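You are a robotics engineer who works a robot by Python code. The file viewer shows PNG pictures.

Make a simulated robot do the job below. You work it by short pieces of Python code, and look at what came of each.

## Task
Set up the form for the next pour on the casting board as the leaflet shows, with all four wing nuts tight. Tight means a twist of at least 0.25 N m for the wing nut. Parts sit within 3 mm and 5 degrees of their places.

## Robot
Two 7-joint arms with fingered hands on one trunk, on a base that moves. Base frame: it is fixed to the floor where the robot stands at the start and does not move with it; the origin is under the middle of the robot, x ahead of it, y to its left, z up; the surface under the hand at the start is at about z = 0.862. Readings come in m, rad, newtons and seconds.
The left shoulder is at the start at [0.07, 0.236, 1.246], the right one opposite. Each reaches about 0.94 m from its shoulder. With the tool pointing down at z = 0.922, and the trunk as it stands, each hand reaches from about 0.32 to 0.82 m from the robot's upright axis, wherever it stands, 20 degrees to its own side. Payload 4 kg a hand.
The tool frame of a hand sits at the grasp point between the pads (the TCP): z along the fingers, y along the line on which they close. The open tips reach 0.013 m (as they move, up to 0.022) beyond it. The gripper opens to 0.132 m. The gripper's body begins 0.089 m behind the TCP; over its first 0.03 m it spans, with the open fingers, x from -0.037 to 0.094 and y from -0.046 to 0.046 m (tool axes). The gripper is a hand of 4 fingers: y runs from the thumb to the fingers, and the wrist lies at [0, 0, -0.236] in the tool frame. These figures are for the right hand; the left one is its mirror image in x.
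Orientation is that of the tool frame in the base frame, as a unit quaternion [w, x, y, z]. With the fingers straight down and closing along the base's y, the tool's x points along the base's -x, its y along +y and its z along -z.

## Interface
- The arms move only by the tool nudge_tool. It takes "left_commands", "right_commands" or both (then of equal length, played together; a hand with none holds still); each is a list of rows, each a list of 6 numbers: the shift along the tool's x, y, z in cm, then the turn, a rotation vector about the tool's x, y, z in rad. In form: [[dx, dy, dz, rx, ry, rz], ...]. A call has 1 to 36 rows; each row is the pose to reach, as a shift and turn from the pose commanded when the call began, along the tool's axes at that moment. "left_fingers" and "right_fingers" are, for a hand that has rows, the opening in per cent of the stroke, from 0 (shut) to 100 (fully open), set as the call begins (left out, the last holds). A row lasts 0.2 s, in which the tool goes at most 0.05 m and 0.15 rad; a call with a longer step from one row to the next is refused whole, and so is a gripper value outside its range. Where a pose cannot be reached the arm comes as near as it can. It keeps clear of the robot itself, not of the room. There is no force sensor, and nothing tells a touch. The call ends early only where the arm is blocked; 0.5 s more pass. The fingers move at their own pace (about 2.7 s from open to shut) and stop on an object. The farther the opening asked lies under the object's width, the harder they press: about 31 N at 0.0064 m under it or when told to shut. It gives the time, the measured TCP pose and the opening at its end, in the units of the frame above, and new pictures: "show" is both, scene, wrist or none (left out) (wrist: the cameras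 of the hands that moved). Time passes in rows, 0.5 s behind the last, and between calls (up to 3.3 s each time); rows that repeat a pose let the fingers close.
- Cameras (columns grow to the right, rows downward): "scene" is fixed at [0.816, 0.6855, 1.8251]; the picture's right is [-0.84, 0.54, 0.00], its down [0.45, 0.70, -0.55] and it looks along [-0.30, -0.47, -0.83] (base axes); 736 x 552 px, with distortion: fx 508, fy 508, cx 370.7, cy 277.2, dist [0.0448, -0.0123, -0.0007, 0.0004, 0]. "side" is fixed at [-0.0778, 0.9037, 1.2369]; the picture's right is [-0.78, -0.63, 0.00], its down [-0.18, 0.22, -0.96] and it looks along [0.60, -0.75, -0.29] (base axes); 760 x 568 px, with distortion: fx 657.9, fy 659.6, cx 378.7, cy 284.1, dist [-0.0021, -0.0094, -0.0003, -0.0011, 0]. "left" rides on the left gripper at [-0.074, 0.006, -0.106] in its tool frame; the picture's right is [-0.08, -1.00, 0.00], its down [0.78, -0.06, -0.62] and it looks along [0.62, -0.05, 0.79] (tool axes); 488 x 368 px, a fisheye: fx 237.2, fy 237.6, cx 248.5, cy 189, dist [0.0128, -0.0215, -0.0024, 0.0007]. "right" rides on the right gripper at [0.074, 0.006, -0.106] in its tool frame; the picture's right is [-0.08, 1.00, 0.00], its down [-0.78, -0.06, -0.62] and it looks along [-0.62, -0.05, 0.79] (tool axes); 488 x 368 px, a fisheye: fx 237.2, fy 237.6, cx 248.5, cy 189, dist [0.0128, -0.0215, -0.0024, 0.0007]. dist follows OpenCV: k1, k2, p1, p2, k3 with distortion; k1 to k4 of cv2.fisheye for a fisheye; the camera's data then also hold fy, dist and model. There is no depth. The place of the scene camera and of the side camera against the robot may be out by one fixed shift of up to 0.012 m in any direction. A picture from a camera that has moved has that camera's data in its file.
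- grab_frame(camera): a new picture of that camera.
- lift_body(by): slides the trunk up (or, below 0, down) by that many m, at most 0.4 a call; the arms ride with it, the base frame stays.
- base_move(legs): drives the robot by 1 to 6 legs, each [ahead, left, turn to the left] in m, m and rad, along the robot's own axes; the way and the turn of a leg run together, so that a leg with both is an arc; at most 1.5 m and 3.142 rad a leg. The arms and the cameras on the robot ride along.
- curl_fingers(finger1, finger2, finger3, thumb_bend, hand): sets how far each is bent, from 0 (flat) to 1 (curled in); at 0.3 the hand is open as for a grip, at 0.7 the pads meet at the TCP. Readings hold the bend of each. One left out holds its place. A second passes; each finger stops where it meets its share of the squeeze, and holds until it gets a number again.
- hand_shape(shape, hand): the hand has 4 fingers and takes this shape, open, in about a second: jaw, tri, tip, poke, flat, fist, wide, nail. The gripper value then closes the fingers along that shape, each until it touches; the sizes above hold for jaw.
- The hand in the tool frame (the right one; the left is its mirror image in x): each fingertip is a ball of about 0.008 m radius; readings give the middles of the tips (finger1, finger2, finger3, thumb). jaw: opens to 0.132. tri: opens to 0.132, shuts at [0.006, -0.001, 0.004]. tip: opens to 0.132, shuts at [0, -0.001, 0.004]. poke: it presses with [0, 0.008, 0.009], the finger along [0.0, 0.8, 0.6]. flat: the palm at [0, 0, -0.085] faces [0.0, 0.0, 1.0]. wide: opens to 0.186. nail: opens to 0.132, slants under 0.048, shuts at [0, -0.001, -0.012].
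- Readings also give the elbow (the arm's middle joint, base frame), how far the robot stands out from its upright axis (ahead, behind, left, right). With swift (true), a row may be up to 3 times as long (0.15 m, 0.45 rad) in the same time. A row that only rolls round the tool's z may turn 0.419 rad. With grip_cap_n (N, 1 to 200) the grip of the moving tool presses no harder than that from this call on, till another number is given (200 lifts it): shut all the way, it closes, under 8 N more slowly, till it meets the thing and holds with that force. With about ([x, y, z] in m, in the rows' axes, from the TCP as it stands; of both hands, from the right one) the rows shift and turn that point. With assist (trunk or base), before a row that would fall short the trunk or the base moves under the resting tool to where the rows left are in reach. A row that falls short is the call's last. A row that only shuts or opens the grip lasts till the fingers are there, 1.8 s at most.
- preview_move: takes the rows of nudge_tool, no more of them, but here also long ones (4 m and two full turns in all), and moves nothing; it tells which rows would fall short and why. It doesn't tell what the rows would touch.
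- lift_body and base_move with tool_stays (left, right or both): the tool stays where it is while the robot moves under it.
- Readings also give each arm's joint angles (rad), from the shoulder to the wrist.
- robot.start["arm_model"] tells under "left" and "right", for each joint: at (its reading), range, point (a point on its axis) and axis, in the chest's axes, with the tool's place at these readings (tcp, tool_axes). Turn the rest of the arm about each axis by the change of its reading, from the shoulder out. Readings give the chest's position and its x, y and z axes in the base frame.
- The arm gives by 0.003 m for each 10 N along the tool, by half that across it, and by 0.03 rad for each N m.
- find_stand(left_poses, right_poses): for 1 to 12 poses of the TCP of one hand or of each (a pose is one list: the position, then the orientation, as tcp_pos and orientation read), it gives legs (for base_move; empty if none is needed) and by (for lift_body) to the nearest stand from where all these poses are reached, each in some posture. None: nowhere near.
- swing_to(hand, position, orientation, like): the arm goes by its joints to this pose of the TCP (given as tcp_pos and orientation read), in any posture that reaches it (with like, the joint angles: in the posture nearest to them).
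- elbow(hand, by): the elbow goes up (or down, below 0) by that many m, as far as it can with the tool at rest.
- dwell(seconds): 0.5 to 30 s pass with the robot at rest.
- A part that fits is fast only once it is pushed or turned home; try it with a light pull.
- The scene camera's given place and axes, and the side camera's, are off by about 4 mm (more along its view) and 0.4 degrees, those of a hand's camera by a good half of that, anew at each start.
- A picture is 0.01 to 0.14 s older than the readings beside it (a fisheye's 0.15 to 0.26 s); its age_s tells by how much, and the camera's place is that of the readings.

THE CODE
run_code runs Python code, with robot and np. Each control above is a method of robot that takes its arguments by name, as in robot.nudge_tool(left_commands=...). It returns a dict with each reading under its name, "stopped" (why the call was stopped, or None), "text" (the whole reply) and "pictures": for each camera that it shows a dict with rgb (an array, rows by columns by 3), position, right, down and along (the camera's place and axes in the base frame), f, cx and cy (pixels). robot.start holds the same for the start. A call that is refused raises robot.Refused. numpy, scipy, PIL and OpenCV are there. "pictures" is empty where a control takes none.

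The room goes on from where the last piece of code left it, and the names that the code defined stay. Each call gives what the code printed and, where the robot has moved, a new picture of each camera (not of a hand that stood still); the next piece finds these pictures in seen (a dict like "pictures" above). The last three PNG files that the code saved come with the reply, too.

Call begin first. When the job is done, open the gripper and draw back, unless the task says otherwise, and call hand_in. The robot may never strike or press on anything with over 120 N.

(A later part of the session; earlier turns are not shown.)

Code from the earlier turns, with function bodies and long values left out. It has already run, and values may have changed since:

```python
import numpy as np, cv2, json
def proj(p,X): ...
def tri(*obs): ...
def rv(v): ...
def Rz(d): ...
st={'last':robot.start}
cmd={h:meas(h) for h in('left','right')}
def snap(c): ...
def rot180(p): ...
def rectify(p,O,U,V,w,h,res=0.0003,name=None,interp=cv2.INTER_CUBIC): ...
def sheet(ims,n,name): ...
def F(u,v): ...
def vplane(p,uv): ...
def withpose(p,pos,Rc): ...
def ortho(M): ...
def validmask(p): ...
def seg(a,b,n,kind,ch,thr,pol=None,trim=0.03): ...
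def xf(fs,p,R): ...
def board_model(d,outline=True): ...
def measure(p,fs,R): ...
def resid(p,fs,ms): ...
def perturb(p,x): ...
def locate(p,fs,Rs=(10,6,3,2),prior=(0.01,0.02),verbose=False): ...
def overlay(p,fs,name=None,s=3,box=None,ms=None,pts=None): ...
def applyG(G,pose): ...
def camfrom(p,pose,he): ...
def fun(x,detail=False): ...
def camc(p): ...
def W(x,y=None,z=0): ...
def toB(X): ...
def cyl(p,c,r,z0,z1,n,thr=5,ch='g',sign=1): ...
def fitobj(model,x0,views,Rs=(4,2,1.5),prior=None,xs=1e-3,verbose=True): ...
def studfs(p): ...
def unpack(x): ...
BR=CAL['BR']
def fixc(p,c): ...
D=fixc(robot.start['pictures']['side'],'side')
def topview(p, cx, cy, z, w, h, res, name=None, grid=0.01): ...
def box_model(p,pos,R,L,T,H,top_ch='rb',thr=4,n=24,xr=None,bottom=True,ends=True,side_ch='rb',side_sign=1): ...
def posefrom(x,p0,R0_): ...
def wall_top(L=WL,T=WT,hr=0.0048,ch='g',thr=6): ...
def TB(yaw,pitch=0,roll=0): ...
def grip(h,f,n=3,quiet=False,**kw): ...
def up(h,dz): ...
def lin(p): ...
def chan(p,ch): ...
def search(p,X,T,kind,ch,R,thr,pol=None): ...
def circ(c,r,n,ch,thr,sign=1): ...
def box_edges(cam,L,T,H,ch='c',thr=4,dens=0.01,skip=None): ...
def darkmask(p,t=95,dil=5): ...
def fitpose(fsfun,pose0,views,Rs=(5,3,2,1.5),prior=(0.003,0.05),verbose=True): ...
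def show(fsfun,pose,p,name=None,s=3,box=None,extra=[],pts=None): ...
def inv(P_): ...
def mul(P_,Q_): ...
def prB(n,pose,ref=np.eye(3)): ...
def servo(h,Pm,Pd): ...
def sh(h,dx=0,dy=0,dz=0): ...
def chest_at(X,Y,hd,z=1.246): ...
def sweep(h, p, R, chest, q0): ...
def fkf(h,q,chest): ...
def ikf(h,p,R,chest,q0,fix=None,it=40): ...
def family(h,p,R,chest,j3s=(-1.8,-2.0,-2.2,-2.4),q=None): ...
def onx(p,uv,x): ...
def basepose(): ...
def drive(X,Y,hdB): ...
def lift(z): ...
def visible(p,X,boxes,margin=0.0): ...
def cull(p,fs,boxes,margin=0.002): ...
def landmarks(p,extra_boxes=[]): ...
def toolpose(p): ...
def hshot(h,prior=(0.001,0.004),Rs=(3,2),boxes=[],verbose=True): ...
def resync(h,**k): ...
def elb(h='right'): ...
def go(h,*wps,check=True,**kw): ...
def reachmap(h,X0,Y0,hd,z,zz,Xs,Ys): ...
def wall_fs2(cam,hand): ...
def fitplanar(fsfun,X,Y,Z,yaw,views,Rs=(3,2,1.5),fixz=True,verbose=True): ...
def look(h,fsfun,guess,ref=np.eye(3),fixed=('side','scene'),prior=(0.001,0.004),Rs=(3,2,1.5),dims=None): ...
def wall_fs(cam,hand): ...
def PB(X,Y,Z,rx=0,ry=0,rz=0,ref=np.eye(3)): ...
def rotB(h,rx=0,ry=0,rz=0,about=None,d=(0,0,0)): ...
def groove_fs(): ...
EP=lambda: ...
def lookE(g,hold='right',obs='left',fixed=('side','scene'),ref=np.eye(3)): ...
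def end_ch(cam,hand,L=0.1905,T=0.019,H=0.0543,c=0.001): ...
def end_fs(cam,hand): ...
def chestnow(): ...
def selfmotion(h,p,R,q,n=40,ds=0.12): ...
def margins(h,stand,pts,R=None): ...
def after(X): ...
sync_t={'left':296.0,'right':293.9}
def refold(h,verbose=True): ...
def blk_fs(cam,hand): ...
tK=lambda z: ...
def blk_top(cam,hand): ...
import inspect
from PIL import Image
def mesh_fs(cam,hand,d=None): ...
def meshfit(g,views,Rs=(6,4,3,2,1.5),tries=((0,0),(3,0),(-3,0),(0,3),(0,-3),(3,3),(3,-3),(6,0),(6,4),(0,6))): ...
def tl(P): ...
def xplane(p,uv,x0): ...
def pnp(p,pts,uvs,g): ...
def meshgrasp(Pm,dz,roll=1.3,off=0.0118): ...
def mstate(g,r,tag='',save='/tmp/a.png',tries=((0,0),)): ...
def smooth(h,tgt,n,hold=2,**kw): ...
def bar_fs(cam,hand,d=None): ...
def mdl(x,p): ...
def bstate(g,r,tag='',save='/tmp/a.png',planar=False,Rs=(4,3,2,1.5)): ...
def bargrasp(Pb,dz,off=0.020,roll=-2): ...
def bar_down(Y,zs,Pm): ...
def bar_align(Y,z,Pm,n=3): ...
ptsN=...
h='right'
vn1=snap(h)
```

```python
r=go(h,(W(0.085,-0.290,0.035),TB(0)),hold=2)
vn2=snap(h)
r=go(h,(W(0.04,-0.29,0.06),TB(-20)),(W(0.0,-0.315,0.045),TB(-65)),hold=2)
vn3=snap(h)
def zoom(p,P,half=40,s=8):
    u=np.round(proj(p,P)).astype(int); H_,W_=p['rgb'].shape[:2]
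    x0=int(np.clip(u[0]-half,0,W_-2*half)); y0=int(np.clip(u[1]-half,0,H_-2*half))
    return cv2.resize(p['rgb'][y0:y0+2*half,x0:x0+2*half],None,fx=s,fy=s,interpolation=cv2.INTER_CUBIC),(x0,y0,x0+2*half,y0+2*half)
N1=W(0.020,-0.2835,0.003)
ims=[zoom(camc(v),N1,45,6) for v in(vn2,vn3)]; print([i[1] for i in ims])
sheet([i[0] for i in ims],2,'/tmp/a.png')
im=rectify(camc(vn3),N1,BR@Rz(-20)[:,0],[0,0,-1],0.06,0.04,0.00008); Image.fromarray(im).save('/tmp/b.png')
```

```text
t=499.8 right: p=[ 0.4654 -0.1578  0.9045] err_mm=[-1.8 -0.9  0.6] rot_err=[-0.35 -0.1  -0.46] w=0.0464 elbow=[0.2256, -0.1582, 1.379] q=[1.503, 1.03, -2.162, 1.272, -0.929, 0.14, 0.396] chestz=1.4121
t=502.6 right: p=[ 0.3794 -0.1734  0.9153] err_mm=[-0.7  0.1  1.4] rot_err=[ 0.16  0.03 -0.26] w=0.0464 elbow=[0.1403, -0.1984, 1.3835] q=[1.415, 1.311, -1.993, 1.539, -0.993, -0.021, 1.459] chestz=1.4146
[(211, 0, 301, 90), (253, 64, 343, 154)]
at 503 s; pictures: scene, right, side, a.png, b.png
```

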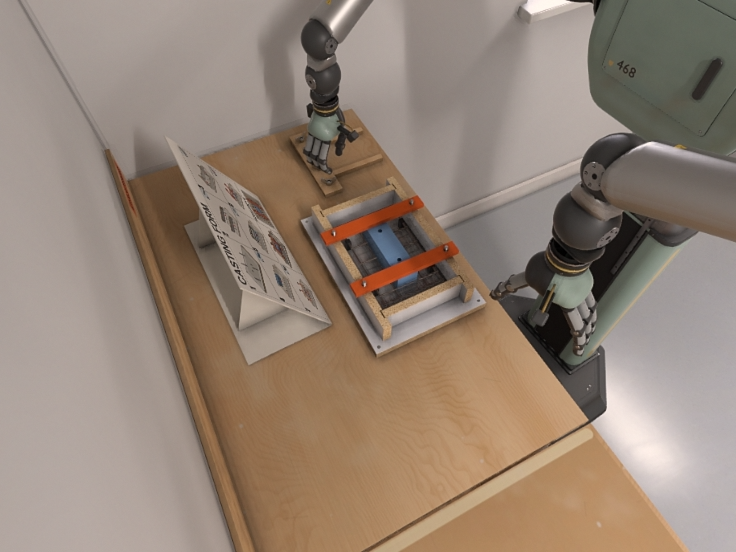

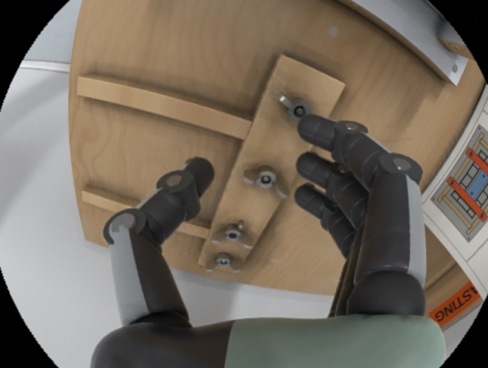

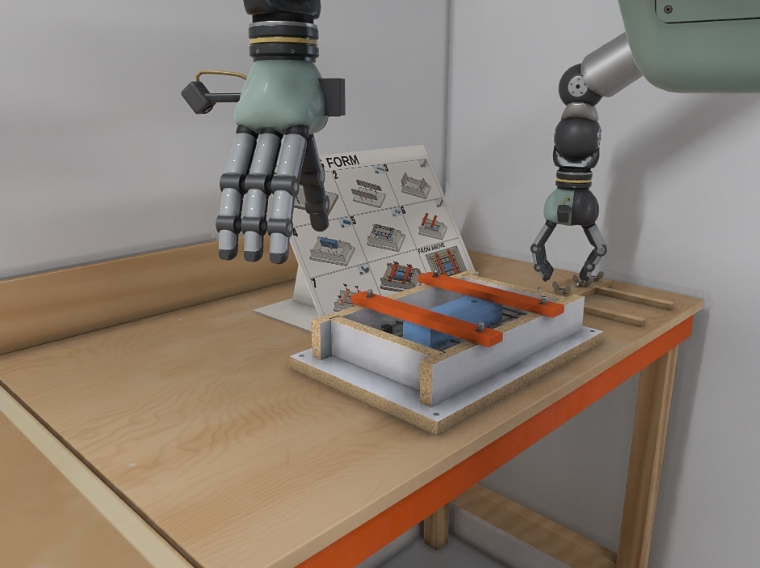

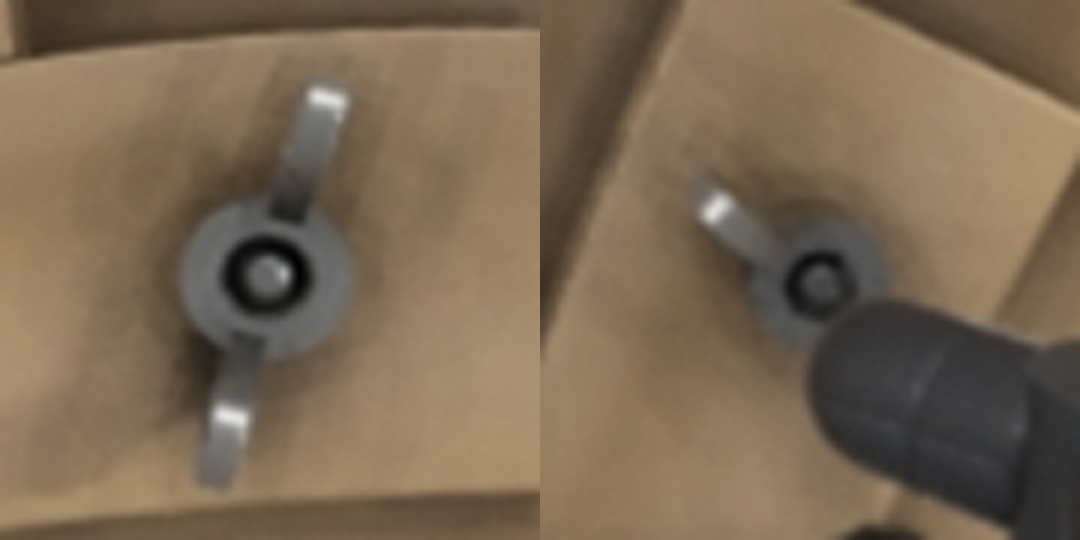

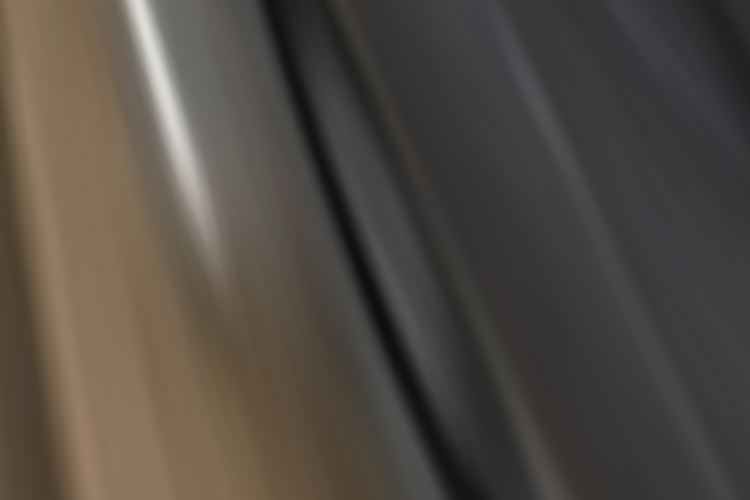

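```python
c2,c3,c1_=camc(vn2),camc(vn3),camc(vn1)
P,e=tri((c2,(211+267/6-.42,276/6-.42)),(c3,(253+(822-540)/6-.42,64+286/6-.42))); print('nut1 hub top',toB(P),e)
N2=W(0.020,-0.3435,0.003)
z3,b3=zoom(c3,N2,30,10); z2,b2=zoom(c2,N2,30,10); print(b3,b2); sheet([z3,z2],2,'/tmp/a.png')
def gridim(im,res,st_=0.005):
    H_,W_=im.shape[:2]
    for k in range(-10,11):
        u=int(W_/2+k*st_/res); v=int(H_/2+k*st_/res)
        cv2.line(im,(u,0),(u,12 if k else H_),(255,0,0),1); cv2.line(im,(0,v),(12 if k else W_,v),(255,0,0),1)
    return im
im=rectify(c3,N2,BR@Rz(-6)[:,0],[0,0,-1],0.06,0.04,0.00008)
sd=fixc(snap('side'),'side')
im2=rectify(D,N2,BR@Rz(-6)[:,0],[0,0,-1],0.06,0.04,0.00008)
sheet([gridim(im,0.00008),gridim(im2,0.00008)],2,'/tmp/b.png')
```

```text
nut1 hub top [ 0.0212 -0.2843  0.0039] [[-0.1, -0.1], [0.1, -0.0]]
(234, 148, 294, 208) (124, 28, 184, 88)
at 503 s; pictures: a.png, b.png
```

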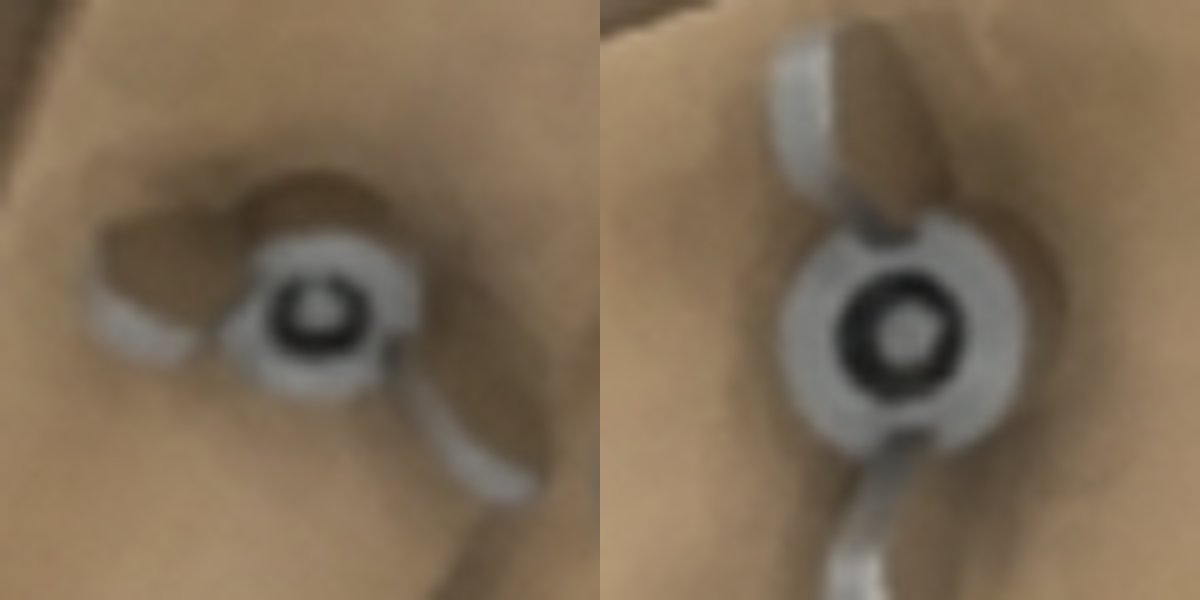

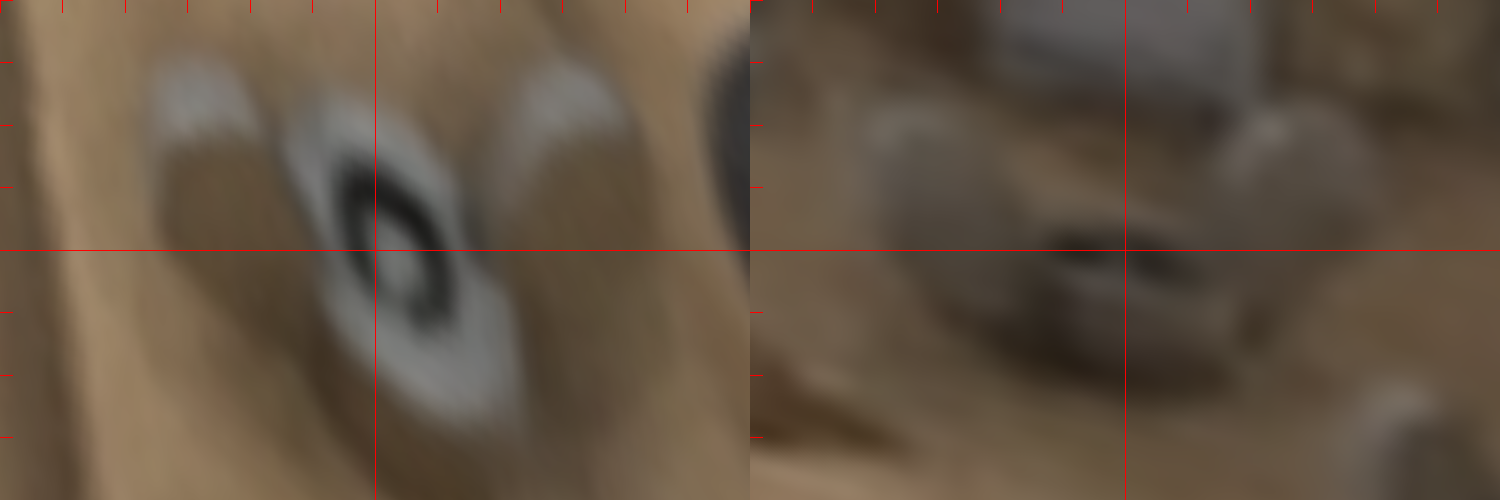

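```python
ND=dict(rc=0.0126,zc=0.0022,a=0.0098,b=0.0061,al=np.radians(25),t=0.0017,rh=0.008,rb=0.0041,hh=0.0095)
def wingpts(th,d=ND):
    u=np.array([np.sin(d['al']),np.cos(d['al'])]); v=np.array([np.cos(d['al']),-np.sin(d['al'])])
    P=np.array([d['rc'],d['zc']])+np.outer(d['a']*np.cos(th),u)+np.outer(d['b']*np.sin(th),v)
    T=np.outer(-d['a']*np.sin(th),u)+np.outer(d['b']*np.cos(th),v); T/=np.linalg.norm(T,axis=1,keepdims=True)
    return P,T
def nut_fs(cam,hand,d=None,full=False):
    d=d or ND; fs=[]
    f=circ([0,0,0],d['rb'],16,'l',4,1); fs.append(f)
    f=circ([0,0,0],d['rh'],20,'c',3,1); k=np.abs(np.sin(np.arange(20)*np.pi/10))>0.45
    fs.append(dict(f,X=f['X'][k],T=f['T'][k],pol=None))
    th=np.radians(np.linspace(-85,45,9) if not full else np.linspace(-120,150,20))
    P,T=wingpts(th,d)
    for s in(-1,1):
        for y in(-1,1):
            fs.append(dict(X=np.c_[s*P[:,0],np.full(len(P),y*d['t']),P[:,1]],T=np.c_[s*T[:,0],0*T[:,0],T[:,1]],kind='arc',ch='c',thr=3,pol=None))
    if full:
        f=circ([0,0,-d['hh']],d['rh'],20,'c',3,1); fs.append(dict(f,pol=None))
    return fs
def nshow(P_,p,half=35,s=8,full=True,pts=None):
    _,b=zoom(p,P_[0],half,1)
    return overlay(p,xf(nut_fs(0,0,full=full),*P_),None,s,b,None,pts)
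NUT={}
NUT[1]=fitplanar(nut_fs,0.0212,-0.2843,0.0036,-17,[c1_,c2,c3],Rs=(2,1.5),fixz=False)
NUT[2]=fitplanar(nut_fs,0.0205,-0.3438,0.0036,-5,[c1_,c2,c3],Rs=(3,2,1.5),fixz=False)
NUT[3]=fitplanar(nut_fs,0.0168,-0.4165,0.0036,8,[c1_,c3],Rs=(2,1.5))
NUT[4]=fitplanar(nut_fs,0.0208,-0.4645,0.0036,20,[c1_,c3],Rs=(2,1.5))
for k in NUT: prB(k,NUT[k])
sheet([nshow(NUT[1],c2,30,6),nshow(NUT[2],c2,30,6),nshow(NUT[2],c3,30,6),nshow(NUT[2],D,30,6),nshow(NUT[3],c1_,30,6),nshow(NUT[4],c1_,30,6),nshow(NUT[3],c3,30,6),nshow(NUT[4],c3,30,6)],4,'/tmp/a.png')
```

```text
fit [(15, 0.9), (58, 0.3), (29, 0.25)]
fit [(32, 0.29), (55, 0.24), (59, 0.33)]
fit [(39, 0.42), (54, 0.2)]
fit [(57, 0.35), (44, 0.68)]
1 [  21.22 -284.23    3.73] rot(B) [  0.     0.   -19.53]
2 [  21.54 -343.52    3.87] rot(B) [ 0.    0.   -5.54]
3 [  17.53 -415.47    3.6 ] rot(B) [0.   0.   8.82]
4 [  20.79 -463.54    3.6 ] rot(B) [ 0.    0.   23.05]
at 503 s; pictures: a.png
```

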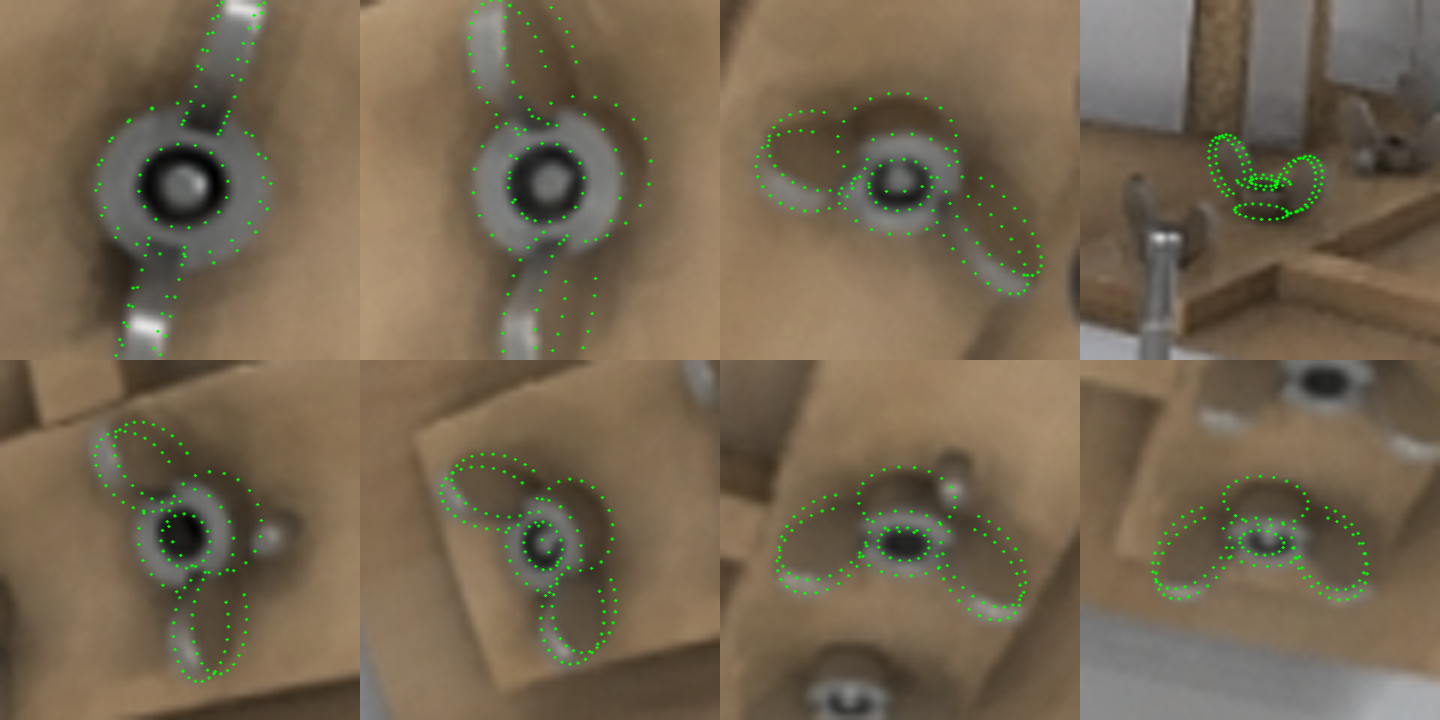

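```python
NOFF=np.array([-0.0115,-0.0005,0.009])   # hub top in the tool frame
def yawof(R): return np.degrees(np.arctan2((BR.T@R)[1,0],(BR.T@R)[0,0]))
def nutgrasp(Pn,dz=0,yaw=None,off=None):
    Rg=TB(yawof(Pn[1]) if yaw is None else yaw)
    return (Pn[0]-Rg@(NOFF if off is None else off)+[0,0,dz],Rg)
def nplanar(Pn,views,fixz=False,Rs=(3,2,1.5)):
    q=toB(Pn[0]); return fitplanar(nut_fs,q[0],q[1],q[2],yawof(Pn[1]),views,Rs=Rs,fixz=fixz)
def ntool(P_,r=None):
    T=mul(inv(cmd[h]),P_); ax=T[1]@[0,0,-1]; w=T[1]@[1,0,0]
    print('  in tool',np.round(T[0]*1000,1),'tilt x,y',np.round(np.degrees(ax[:2]),1),'wing',round((np.degrees(np.arctan2(w[1],w[0]))+90)%180-90,1))
    if r is not None: print('  tips',np.round(1000*np.array(r[h+'_fingertips']),1).tolist(),'w',r[h+'_gripper_width'])
    return T
def tips(r): return np.array(r[h+'_fingertips'])@cmd[h][1].T+cmd[h][0]
Pn=NUT[1]
r=go(h,up(h,0.01),nutgrasp(Pn,0.05),f=16,hold=0,quiet=True)
r=go(h,nutgrasp(Pn,0.022),step=0.01,hold=3)
hc=camc(snap(h)); Pn=nplanar(Pn,[hc],fixz=True); prB('nut',Pn); ntool(Pn,r)
Image.fromarray(nshow(Pn,hc,60,7,pts=tips(r))).save('/tmp/a.png')
```

```text
t=506.3 right: p=[ 0.3942 -0.1389  0.9054] err_mm=[0.2 0.7 1.8] rot_err=[ 0.15 -0.39 -0.26] w=0.0212 elbow=[0.1634, -0.1902, 1.3834] q=[1.492, 1.237, -2.108, 1.58, -0.953, -0.031, 0.775] chestz=1.4093
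fit [(49, 0.28)]
nut [  19.97 -283.89    3.73] rot(B) [  0.     0.   -19.79]
  in tool [-10.2  -0.6  31. ] tilt x,y [0. 0.] wing 0.3
  tips [[23.5, 18.8, 5.0], [-0.2, 19.2, 6.1], [-22.7, 18.7, 4.7], [-0.3, -19.9, 2.9]] w 0.0212
at 506 s; pictures: scene, right, side, a.png
```

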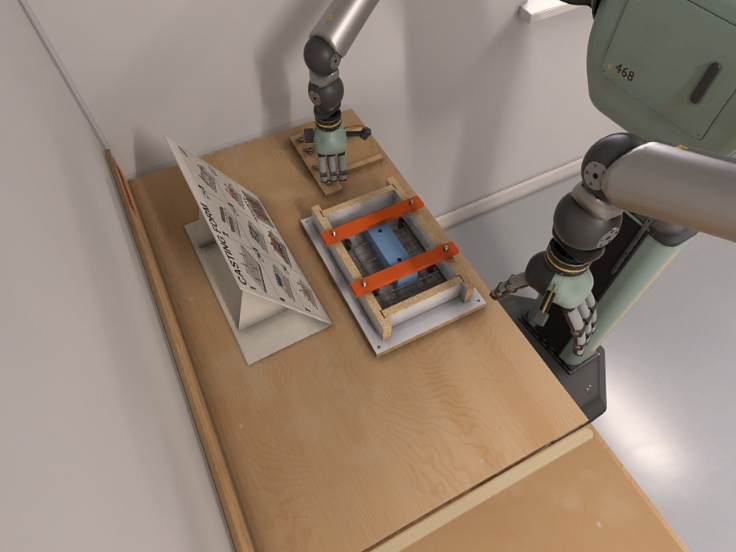

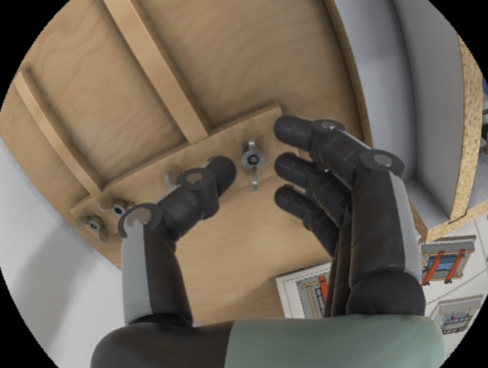

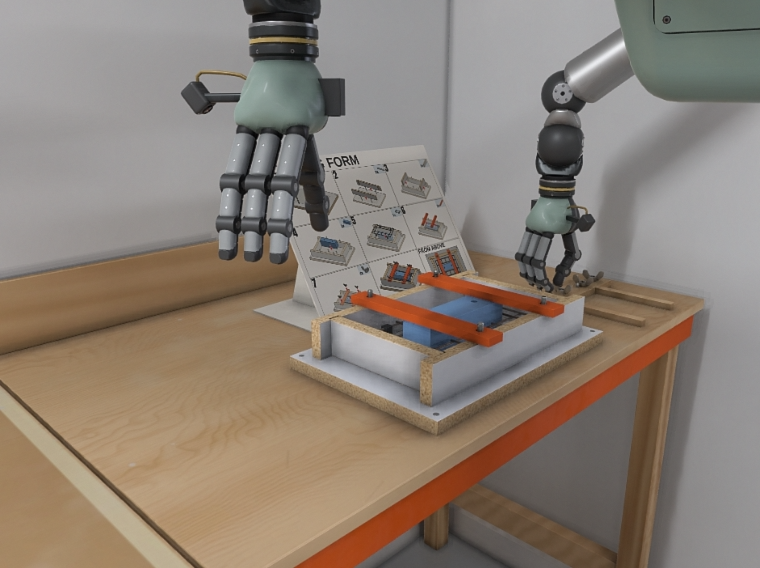

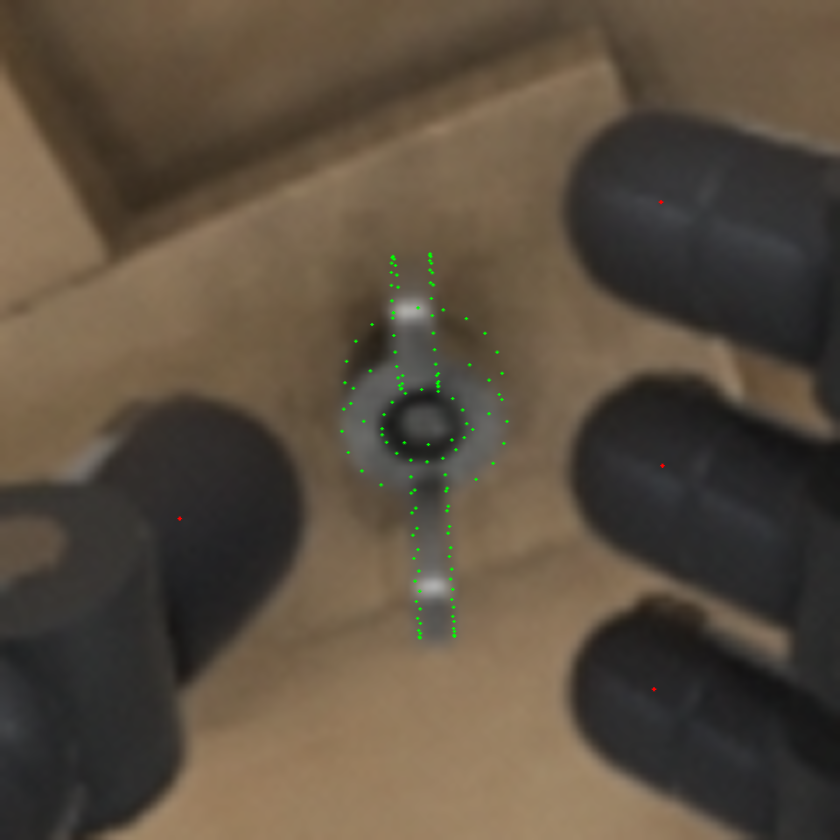

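```python
def rack_fs(x):
    X0,X1,Y0,Y1,Z,yw=x[:6]
    c=np.array([(X0+X1)/2,(Y0+Y1)/2,0]); Rr=rv([0,0,yw]); w=lambda a,b,z=Z:W(*(Rr@(np.array([a,b,0])-c)+c+[0,0,z]))
    fs=[seg(w(X0,Y0),w(X0,Y1),30,'step','c',3),seg(w(X1,Y0),w(X1,Y1),30,'step','c',3),seg(w(X0,Y0),w(X1,Y0),8,'step','c',3,trim=0.1),seg(w(X0,Y1),w(X1,Y1),8,'step','c',3,trim=0.1)]
    return fs
for v in (vn1,vn2,vn3): v['mask']=darkmask(v); v.pop('_vm',None)
c1_,c2,c3=camc(vn1),camc(vn2),camc(vn3)
xr=fitobj(lambda x,p:rack_fs(x),[-0.003,0.043,-0.256,-0.481,-0.0055,0],[c1_,c2,c3],Rs=(4,3,2,1.5)); print(np.round(xr*1000,1))
sheet([overlay(c,rack_fs(xr),None,2,(40,0,400,300)) for c in(c2,c3)],2,'/tmp/a.png')
onrack=[1,2,3,4]
def rshot(verbose=True):
    p=snap(h); p['mask']=darkmask(p); hc=camc(p)
    fs=rack_fs(xr)+[f for k in onrack for f in xf(nut_fs(0,0)[:2],*NUT[k])]+landmarks(hc)
    return locate(hc,fs,Rs=(4,3,2),prior=(0.0012,0.003),verbose=verbose)
hl=rshot(); P_=nplanar(NUT[1],[hl],fixz=True); prB('nut',P_); print(np.round(1000*mul(inv(toolpose(hl)),P_)[0],1))
```

```text
fit [(47, 0.99), (69, 0.07), (58, 0.47)]
[  -3.    46.4 -254.4 -483.4   -7.     6.2]
311 (140, 0.25650993153452684) [ 1.  -0.1 -0.3] [-0.05  0.01 -0.12]
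fit [(28, 0.15)]
nut [  20.95 -284.11    3.73] rot(B) [  0.     0.   -19.85]
[-10.2  -0.5  30.8]
at 506 s; pictures: a.png
```

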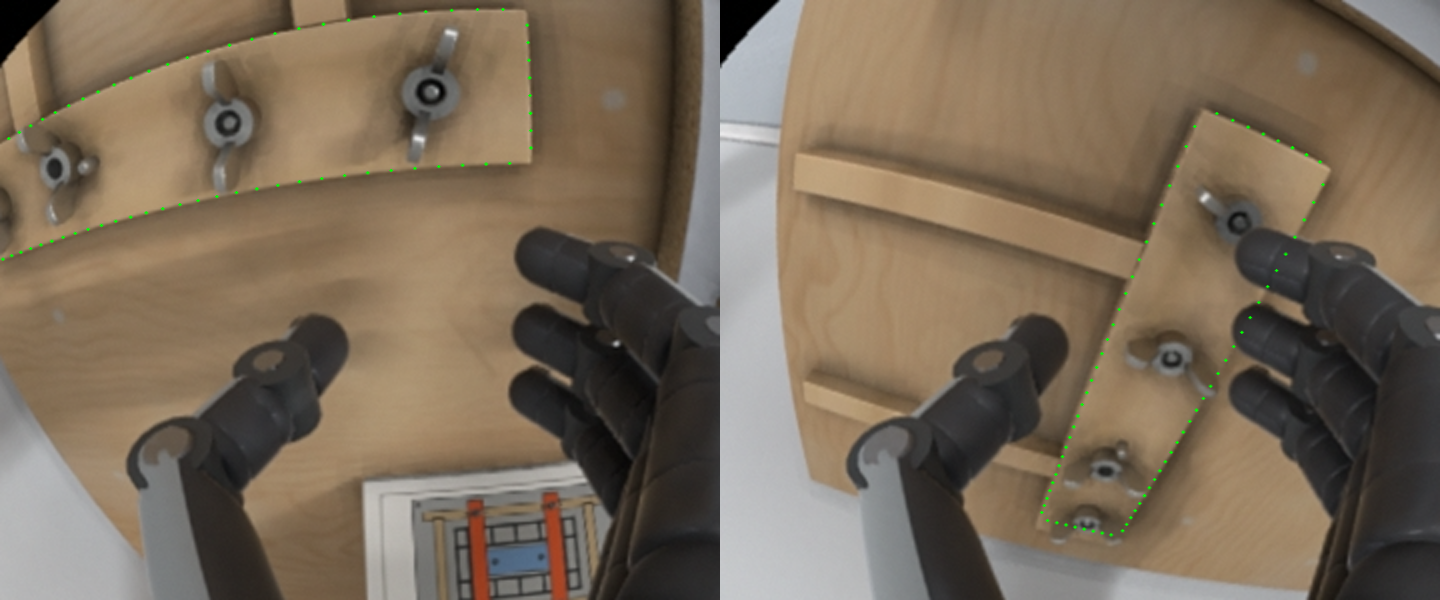

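```python
xr=fitobj(lambda x,p:rack_fs(x),[-0.003,0.0464,-0.2544,-0.488,-0.007,0.003],[c2,c3],Rs=(3,2,1.5)); print(np.round(xr*1000,1))
r=go(h,nutgrasp(Pn,0.008),step=0.007,quiet=True)
r=go(h,nutgrasp(Pn,0.0),step=0.004,hold=2)
hl=rshot(); P_=nplanar(NUT[1],[hl],fixz=True); T=mul(inv(toolpose(hl)),P_); print(np.round(1000*T[0],1))
i1=nshow(P_,hl,50,6,pts=np.array(r[h+'_fingertips'])@toolpose(hl)[1].T+toolpose(hl)[0])
Image.fromarray(i1).save('/tmp/a.png')
```

```text
fit [(70, 0.07), (57, 0.43)]
[  -2.9   46.4 -254.5 -492.7   -6.7    6.2]
t=508.1 right: p=[ 0.3933 -0.1378  0.8826] err_mm=[0.4 1.3 1. ] rot_err=[ 0.15 -0.39 -0.01] w=0.0212 elbow=[0.174, -0.1851, 1.3749] q=[1.44, 1.206, -2.112, 1.541, -0.897, -0.03, 0.773] chestz=1.4093
312 (119, 0.24514557161213993) [1.9 0.2 0.6] [-0.09  0.01  0.02]
fit [(21, 0.3)]
[-10.9  -1.    9.7]
at 508 s; pictures: scene, right, side, a.png
```

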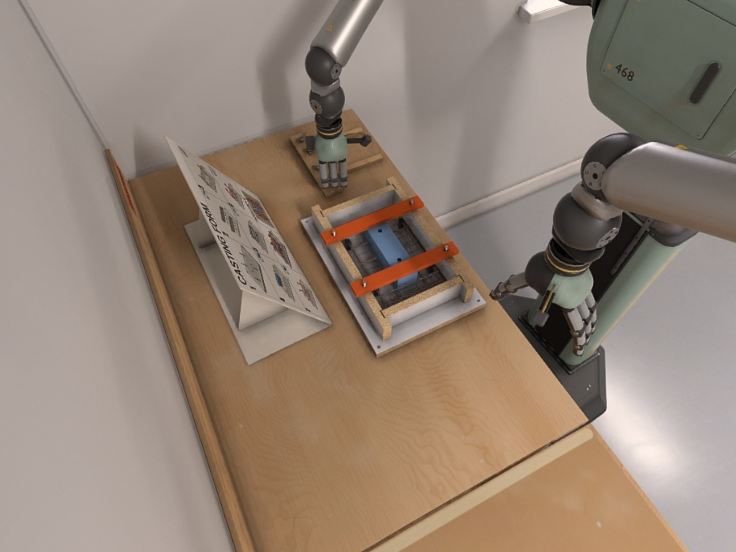

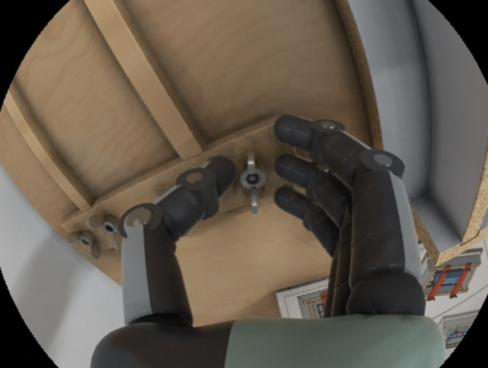

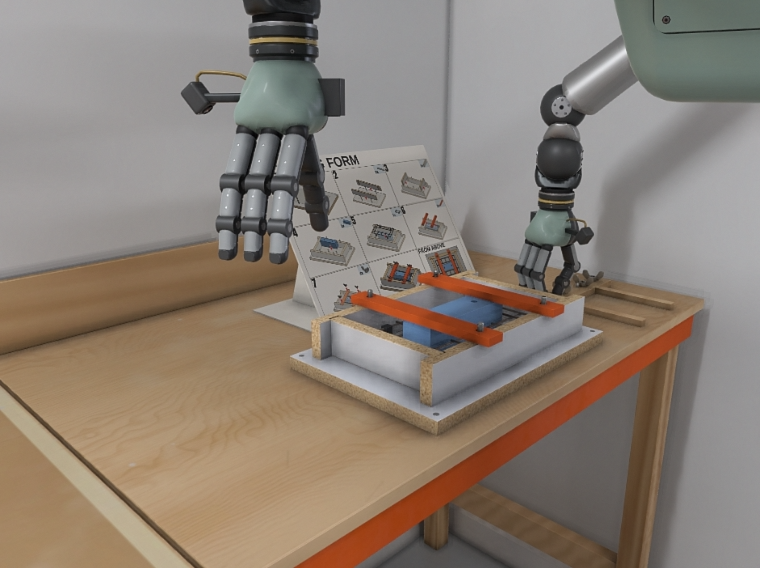

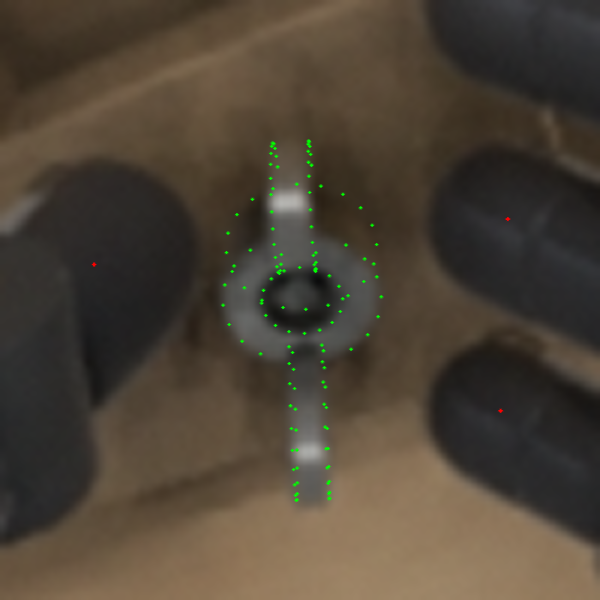

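```python
r=go(h,(cmd[h][0]+cmd[h][1]@np.array([0.0005,-0.0003,0.0005]),cmd[h][1]),quiet=True)
r=grip(h,0,n=10,grip_cap_n=6)
hl=rshot(); P_=fitpose(nut_fs,NUT[1],[hl],Rs=(3,2,1.5),prior=(0.001,0.03)); prB('nut',P_); T=mul(inv(toolpose(hl)),P_); print(np.round(1000*T[0],1))
i1=nshow(P_,hl,50,6,pts=np.array(r[h+'_fingertips'])@toolpose(hl)[1].T+toolpose(hl)[0])
sheet([i1,zoom(hl,P_[0],50,6)[0]],2,'/tmp/a.png')
```

```text
w 0.0012 [[0.0227, 0.0045, 0.004], [-0.0007, 0.0083, 0.0063], [-0.0228, 0.0054, 0.0046], [0.0004, -0.0098, 0.0018]] [0.71, 0.7, 0.71, 0.69]
313 (121, 0.22593959290285975) [ 1.8 -0.   0.8] [-0.08 -0.02  0.06]
fit [(4, 0.23)]
nut [  21.24 -284.06    3.7 ] rot(B) [ -0.08   0.03 -19.45]
[-11.5  -0.7   9.4]
at 512 s; pictures: scene, right, side, a.png
```

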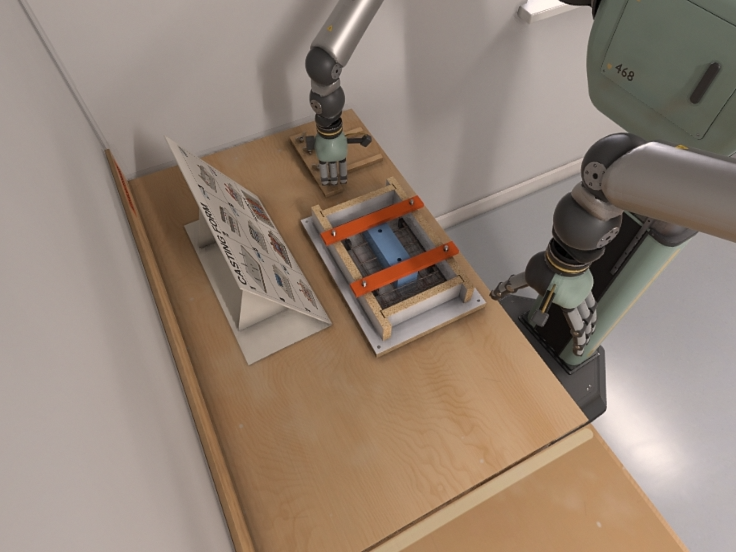

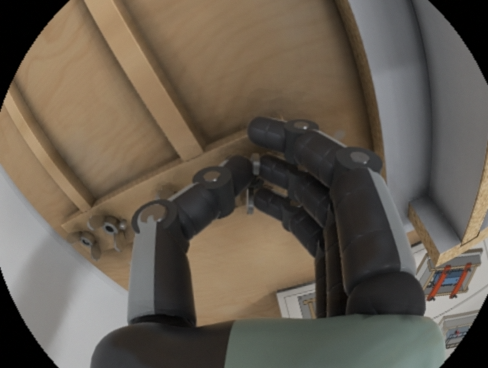

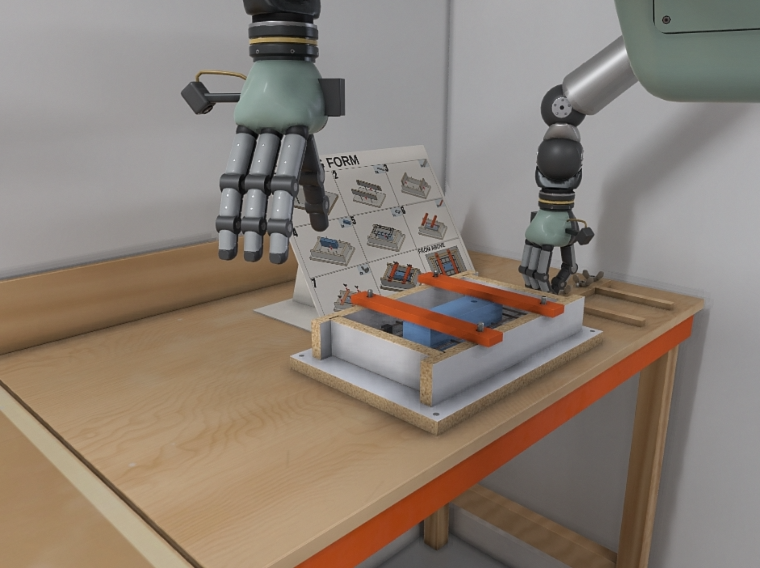

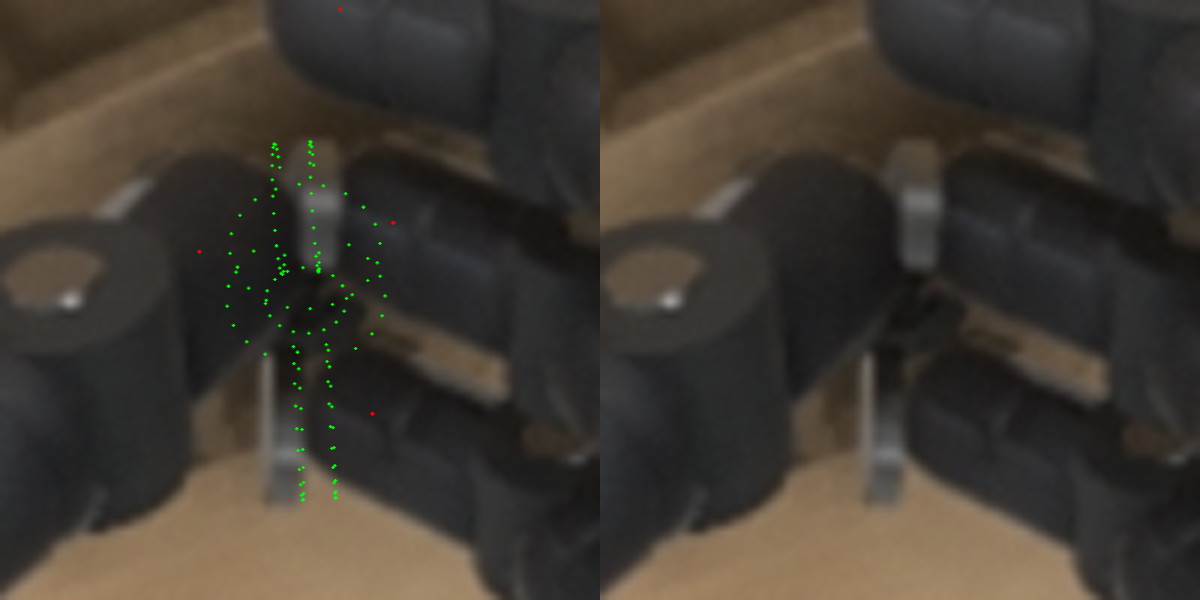

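```python
def nzoom(p,P,half=30,s=8,gain=1.0):
    im,b=zoom(p,P,half,s); return np.clip(255*((im/255.)*gain)**0.8,0,255).astype(np.uint8)
r=go(h,up(h,0.014),step=0.003,hold=2)
print(r[h+'_fingertips'],r[h+'_gripper_width'])
v=snap(h); hc=camc(v); Pc=cmd[h][0]+cmd[h][1]@NOFF
i1=nzoom(hc,Pc,40,7,1.6)
r=go(h,up(h,0.04),step=0.01,hold=2)
print(r[h+'_fingertips'],r[h+'_gripper_width'])
v=snap(h); hc=camc(v); Pc=cmd[h][0]+cmd[h][1]@NOFF
sd=fixc(snap('side'),'side')
sheet([i1,nzoom(hc,Pc,40,7,1.6),nzoom(sd,Pc,28,10,1.3)],3,'/tmp/a.png')
```

```text
t=513.2 right: p=[ 0.393  -0.1372  0.8957] err_mm=[0.7 2.  0.6] rot_err=[ 0.15 -0.39 -0.01] w=0.0003 elbow=[0.1678, -0.1894, 1.381] q=[1.461, 1.223, -2.11, 1.566, -0.92, -0.035, 0.777] chestz=1.4143
[[0.0227, 0.0045, 0.004], [-0.0007, 0.0083, 0.0063], [-0.0228, 0.0054, 0.0046], [0.0004, -0.0098, 0.0018]] 0.0003
t=514.5 right: p=[ 0.3923 -0.1397  0.9369] err_mm=[ 0.  -0.5  1.8] rot_err=[ 0.15 -0.39 -0.01] w=0.0003 elbow=[0.1544, -0.1945, 1.3954] q=[1.539, 1.283, -2.068, 1.634, -1.037, -0.042, 0.778] chestz=1.4143
[[0.0229, 0.0042, 0.0048], [-0.0007, 0.0083, 0.0063], [-0.0228, 0.0054, 0.0046], [0.0004, -0.0098, 0.0018]] 0.0003
at 515 s; pictures: scene, right, side, a.png
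```

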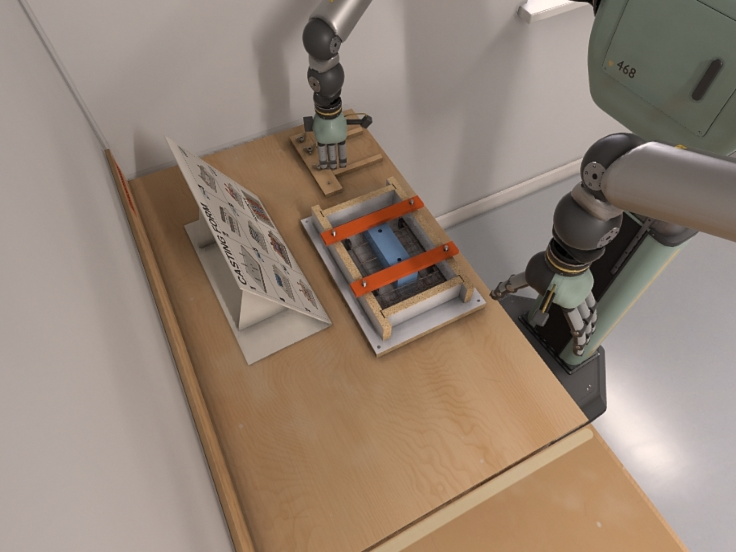

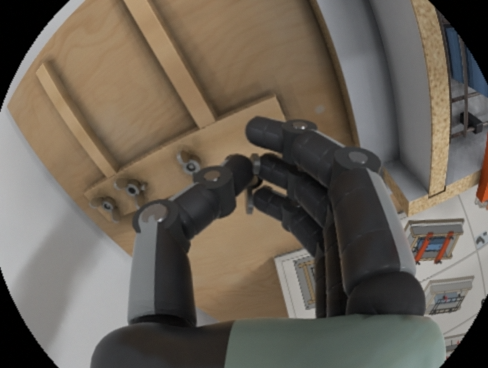

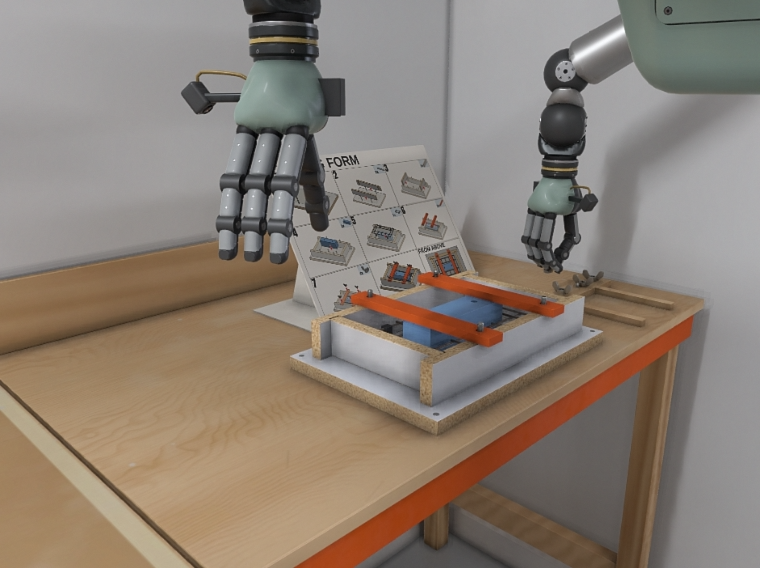

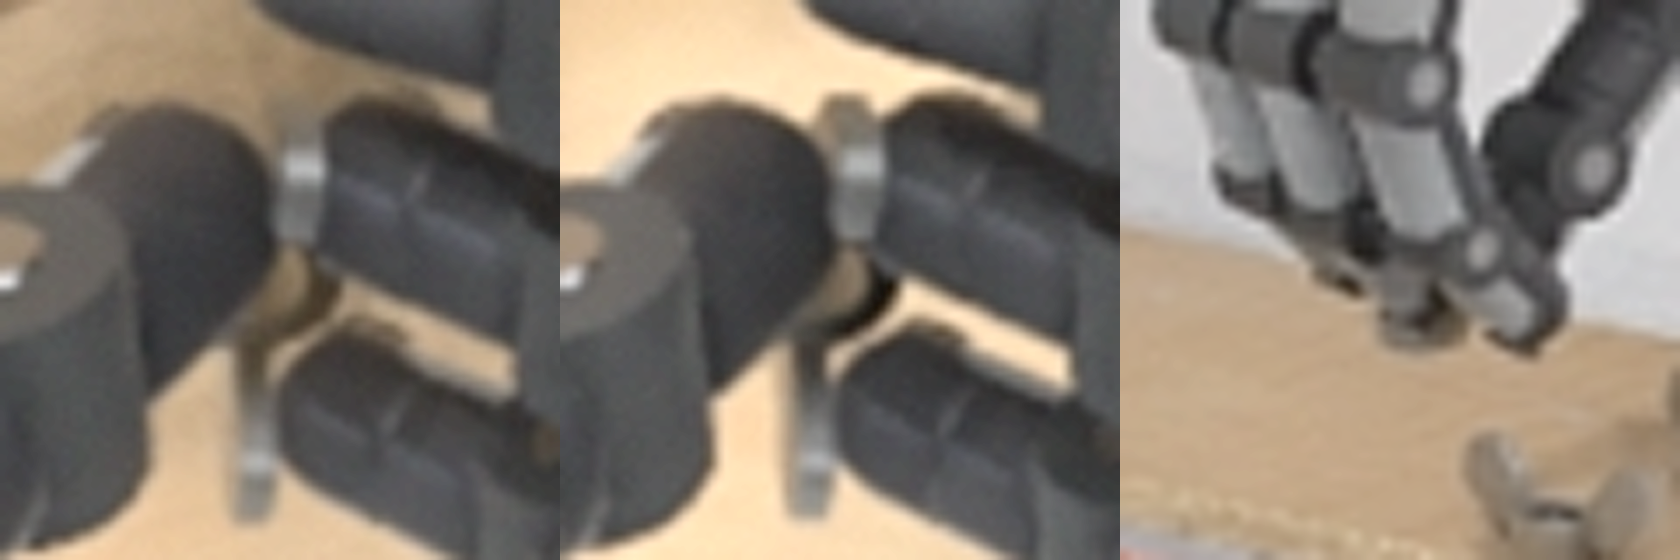

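```python
r=go(h,(W(0.0,-0.26,0.13),TB(10)),(W(-0.02,-0.10,0.14),TB(70)),(W(-0.06,0.06,0.14),TB(122)),step=0.025,rstep=0.12,hold=2)
print(r[h+'_fingertips'],r[h+'_gripper_width']); elb()
hl=hshot(h); tp=toolpose(hl); Pc=tp[0]+tp[1]@NOFF
sd=fixc(snap('side'),'side'); sc_=fixc(snap('scene'),'scene'); vA=(hl,sd,sc_,tp)
sheet([nzoom(hl,Pc,40,7,1.6),nzoom(sd,Pc,28,10,1.3),nzoom(sc_,Pc,28,10,1.3)],3,'/tmp/a.png')
```

```text
t=520.2 right: p=[0.3588 0.2062 1.0094] err_mm=[1.7 0.6 0.5] rot_err=[ 0.33 -0.34 -0.24] w=0.0003 elbow=[0.325, -0.0539, 1.4322] q=[1.656, 0.632, -2.018, 2.155, -1.192, -0.162, -0.559] chestz=1.4179
[[0.0229, 0.0042, 0.0048], [-0.0002, 0.0079, 0.0045], [-0.0228, 0.0054, 0.0046], [0.0004, -0.0098, 0.0018]] 0.0003
   elbow B [-0.0665 -0.2014  0.5633] gap 0.295
317 (117, 0.22184925178250803) [2.8 0.1 0.3] [ 0.5   0.01 -0.03]
at 520 s; pictures: scene, right, side, a.png
```

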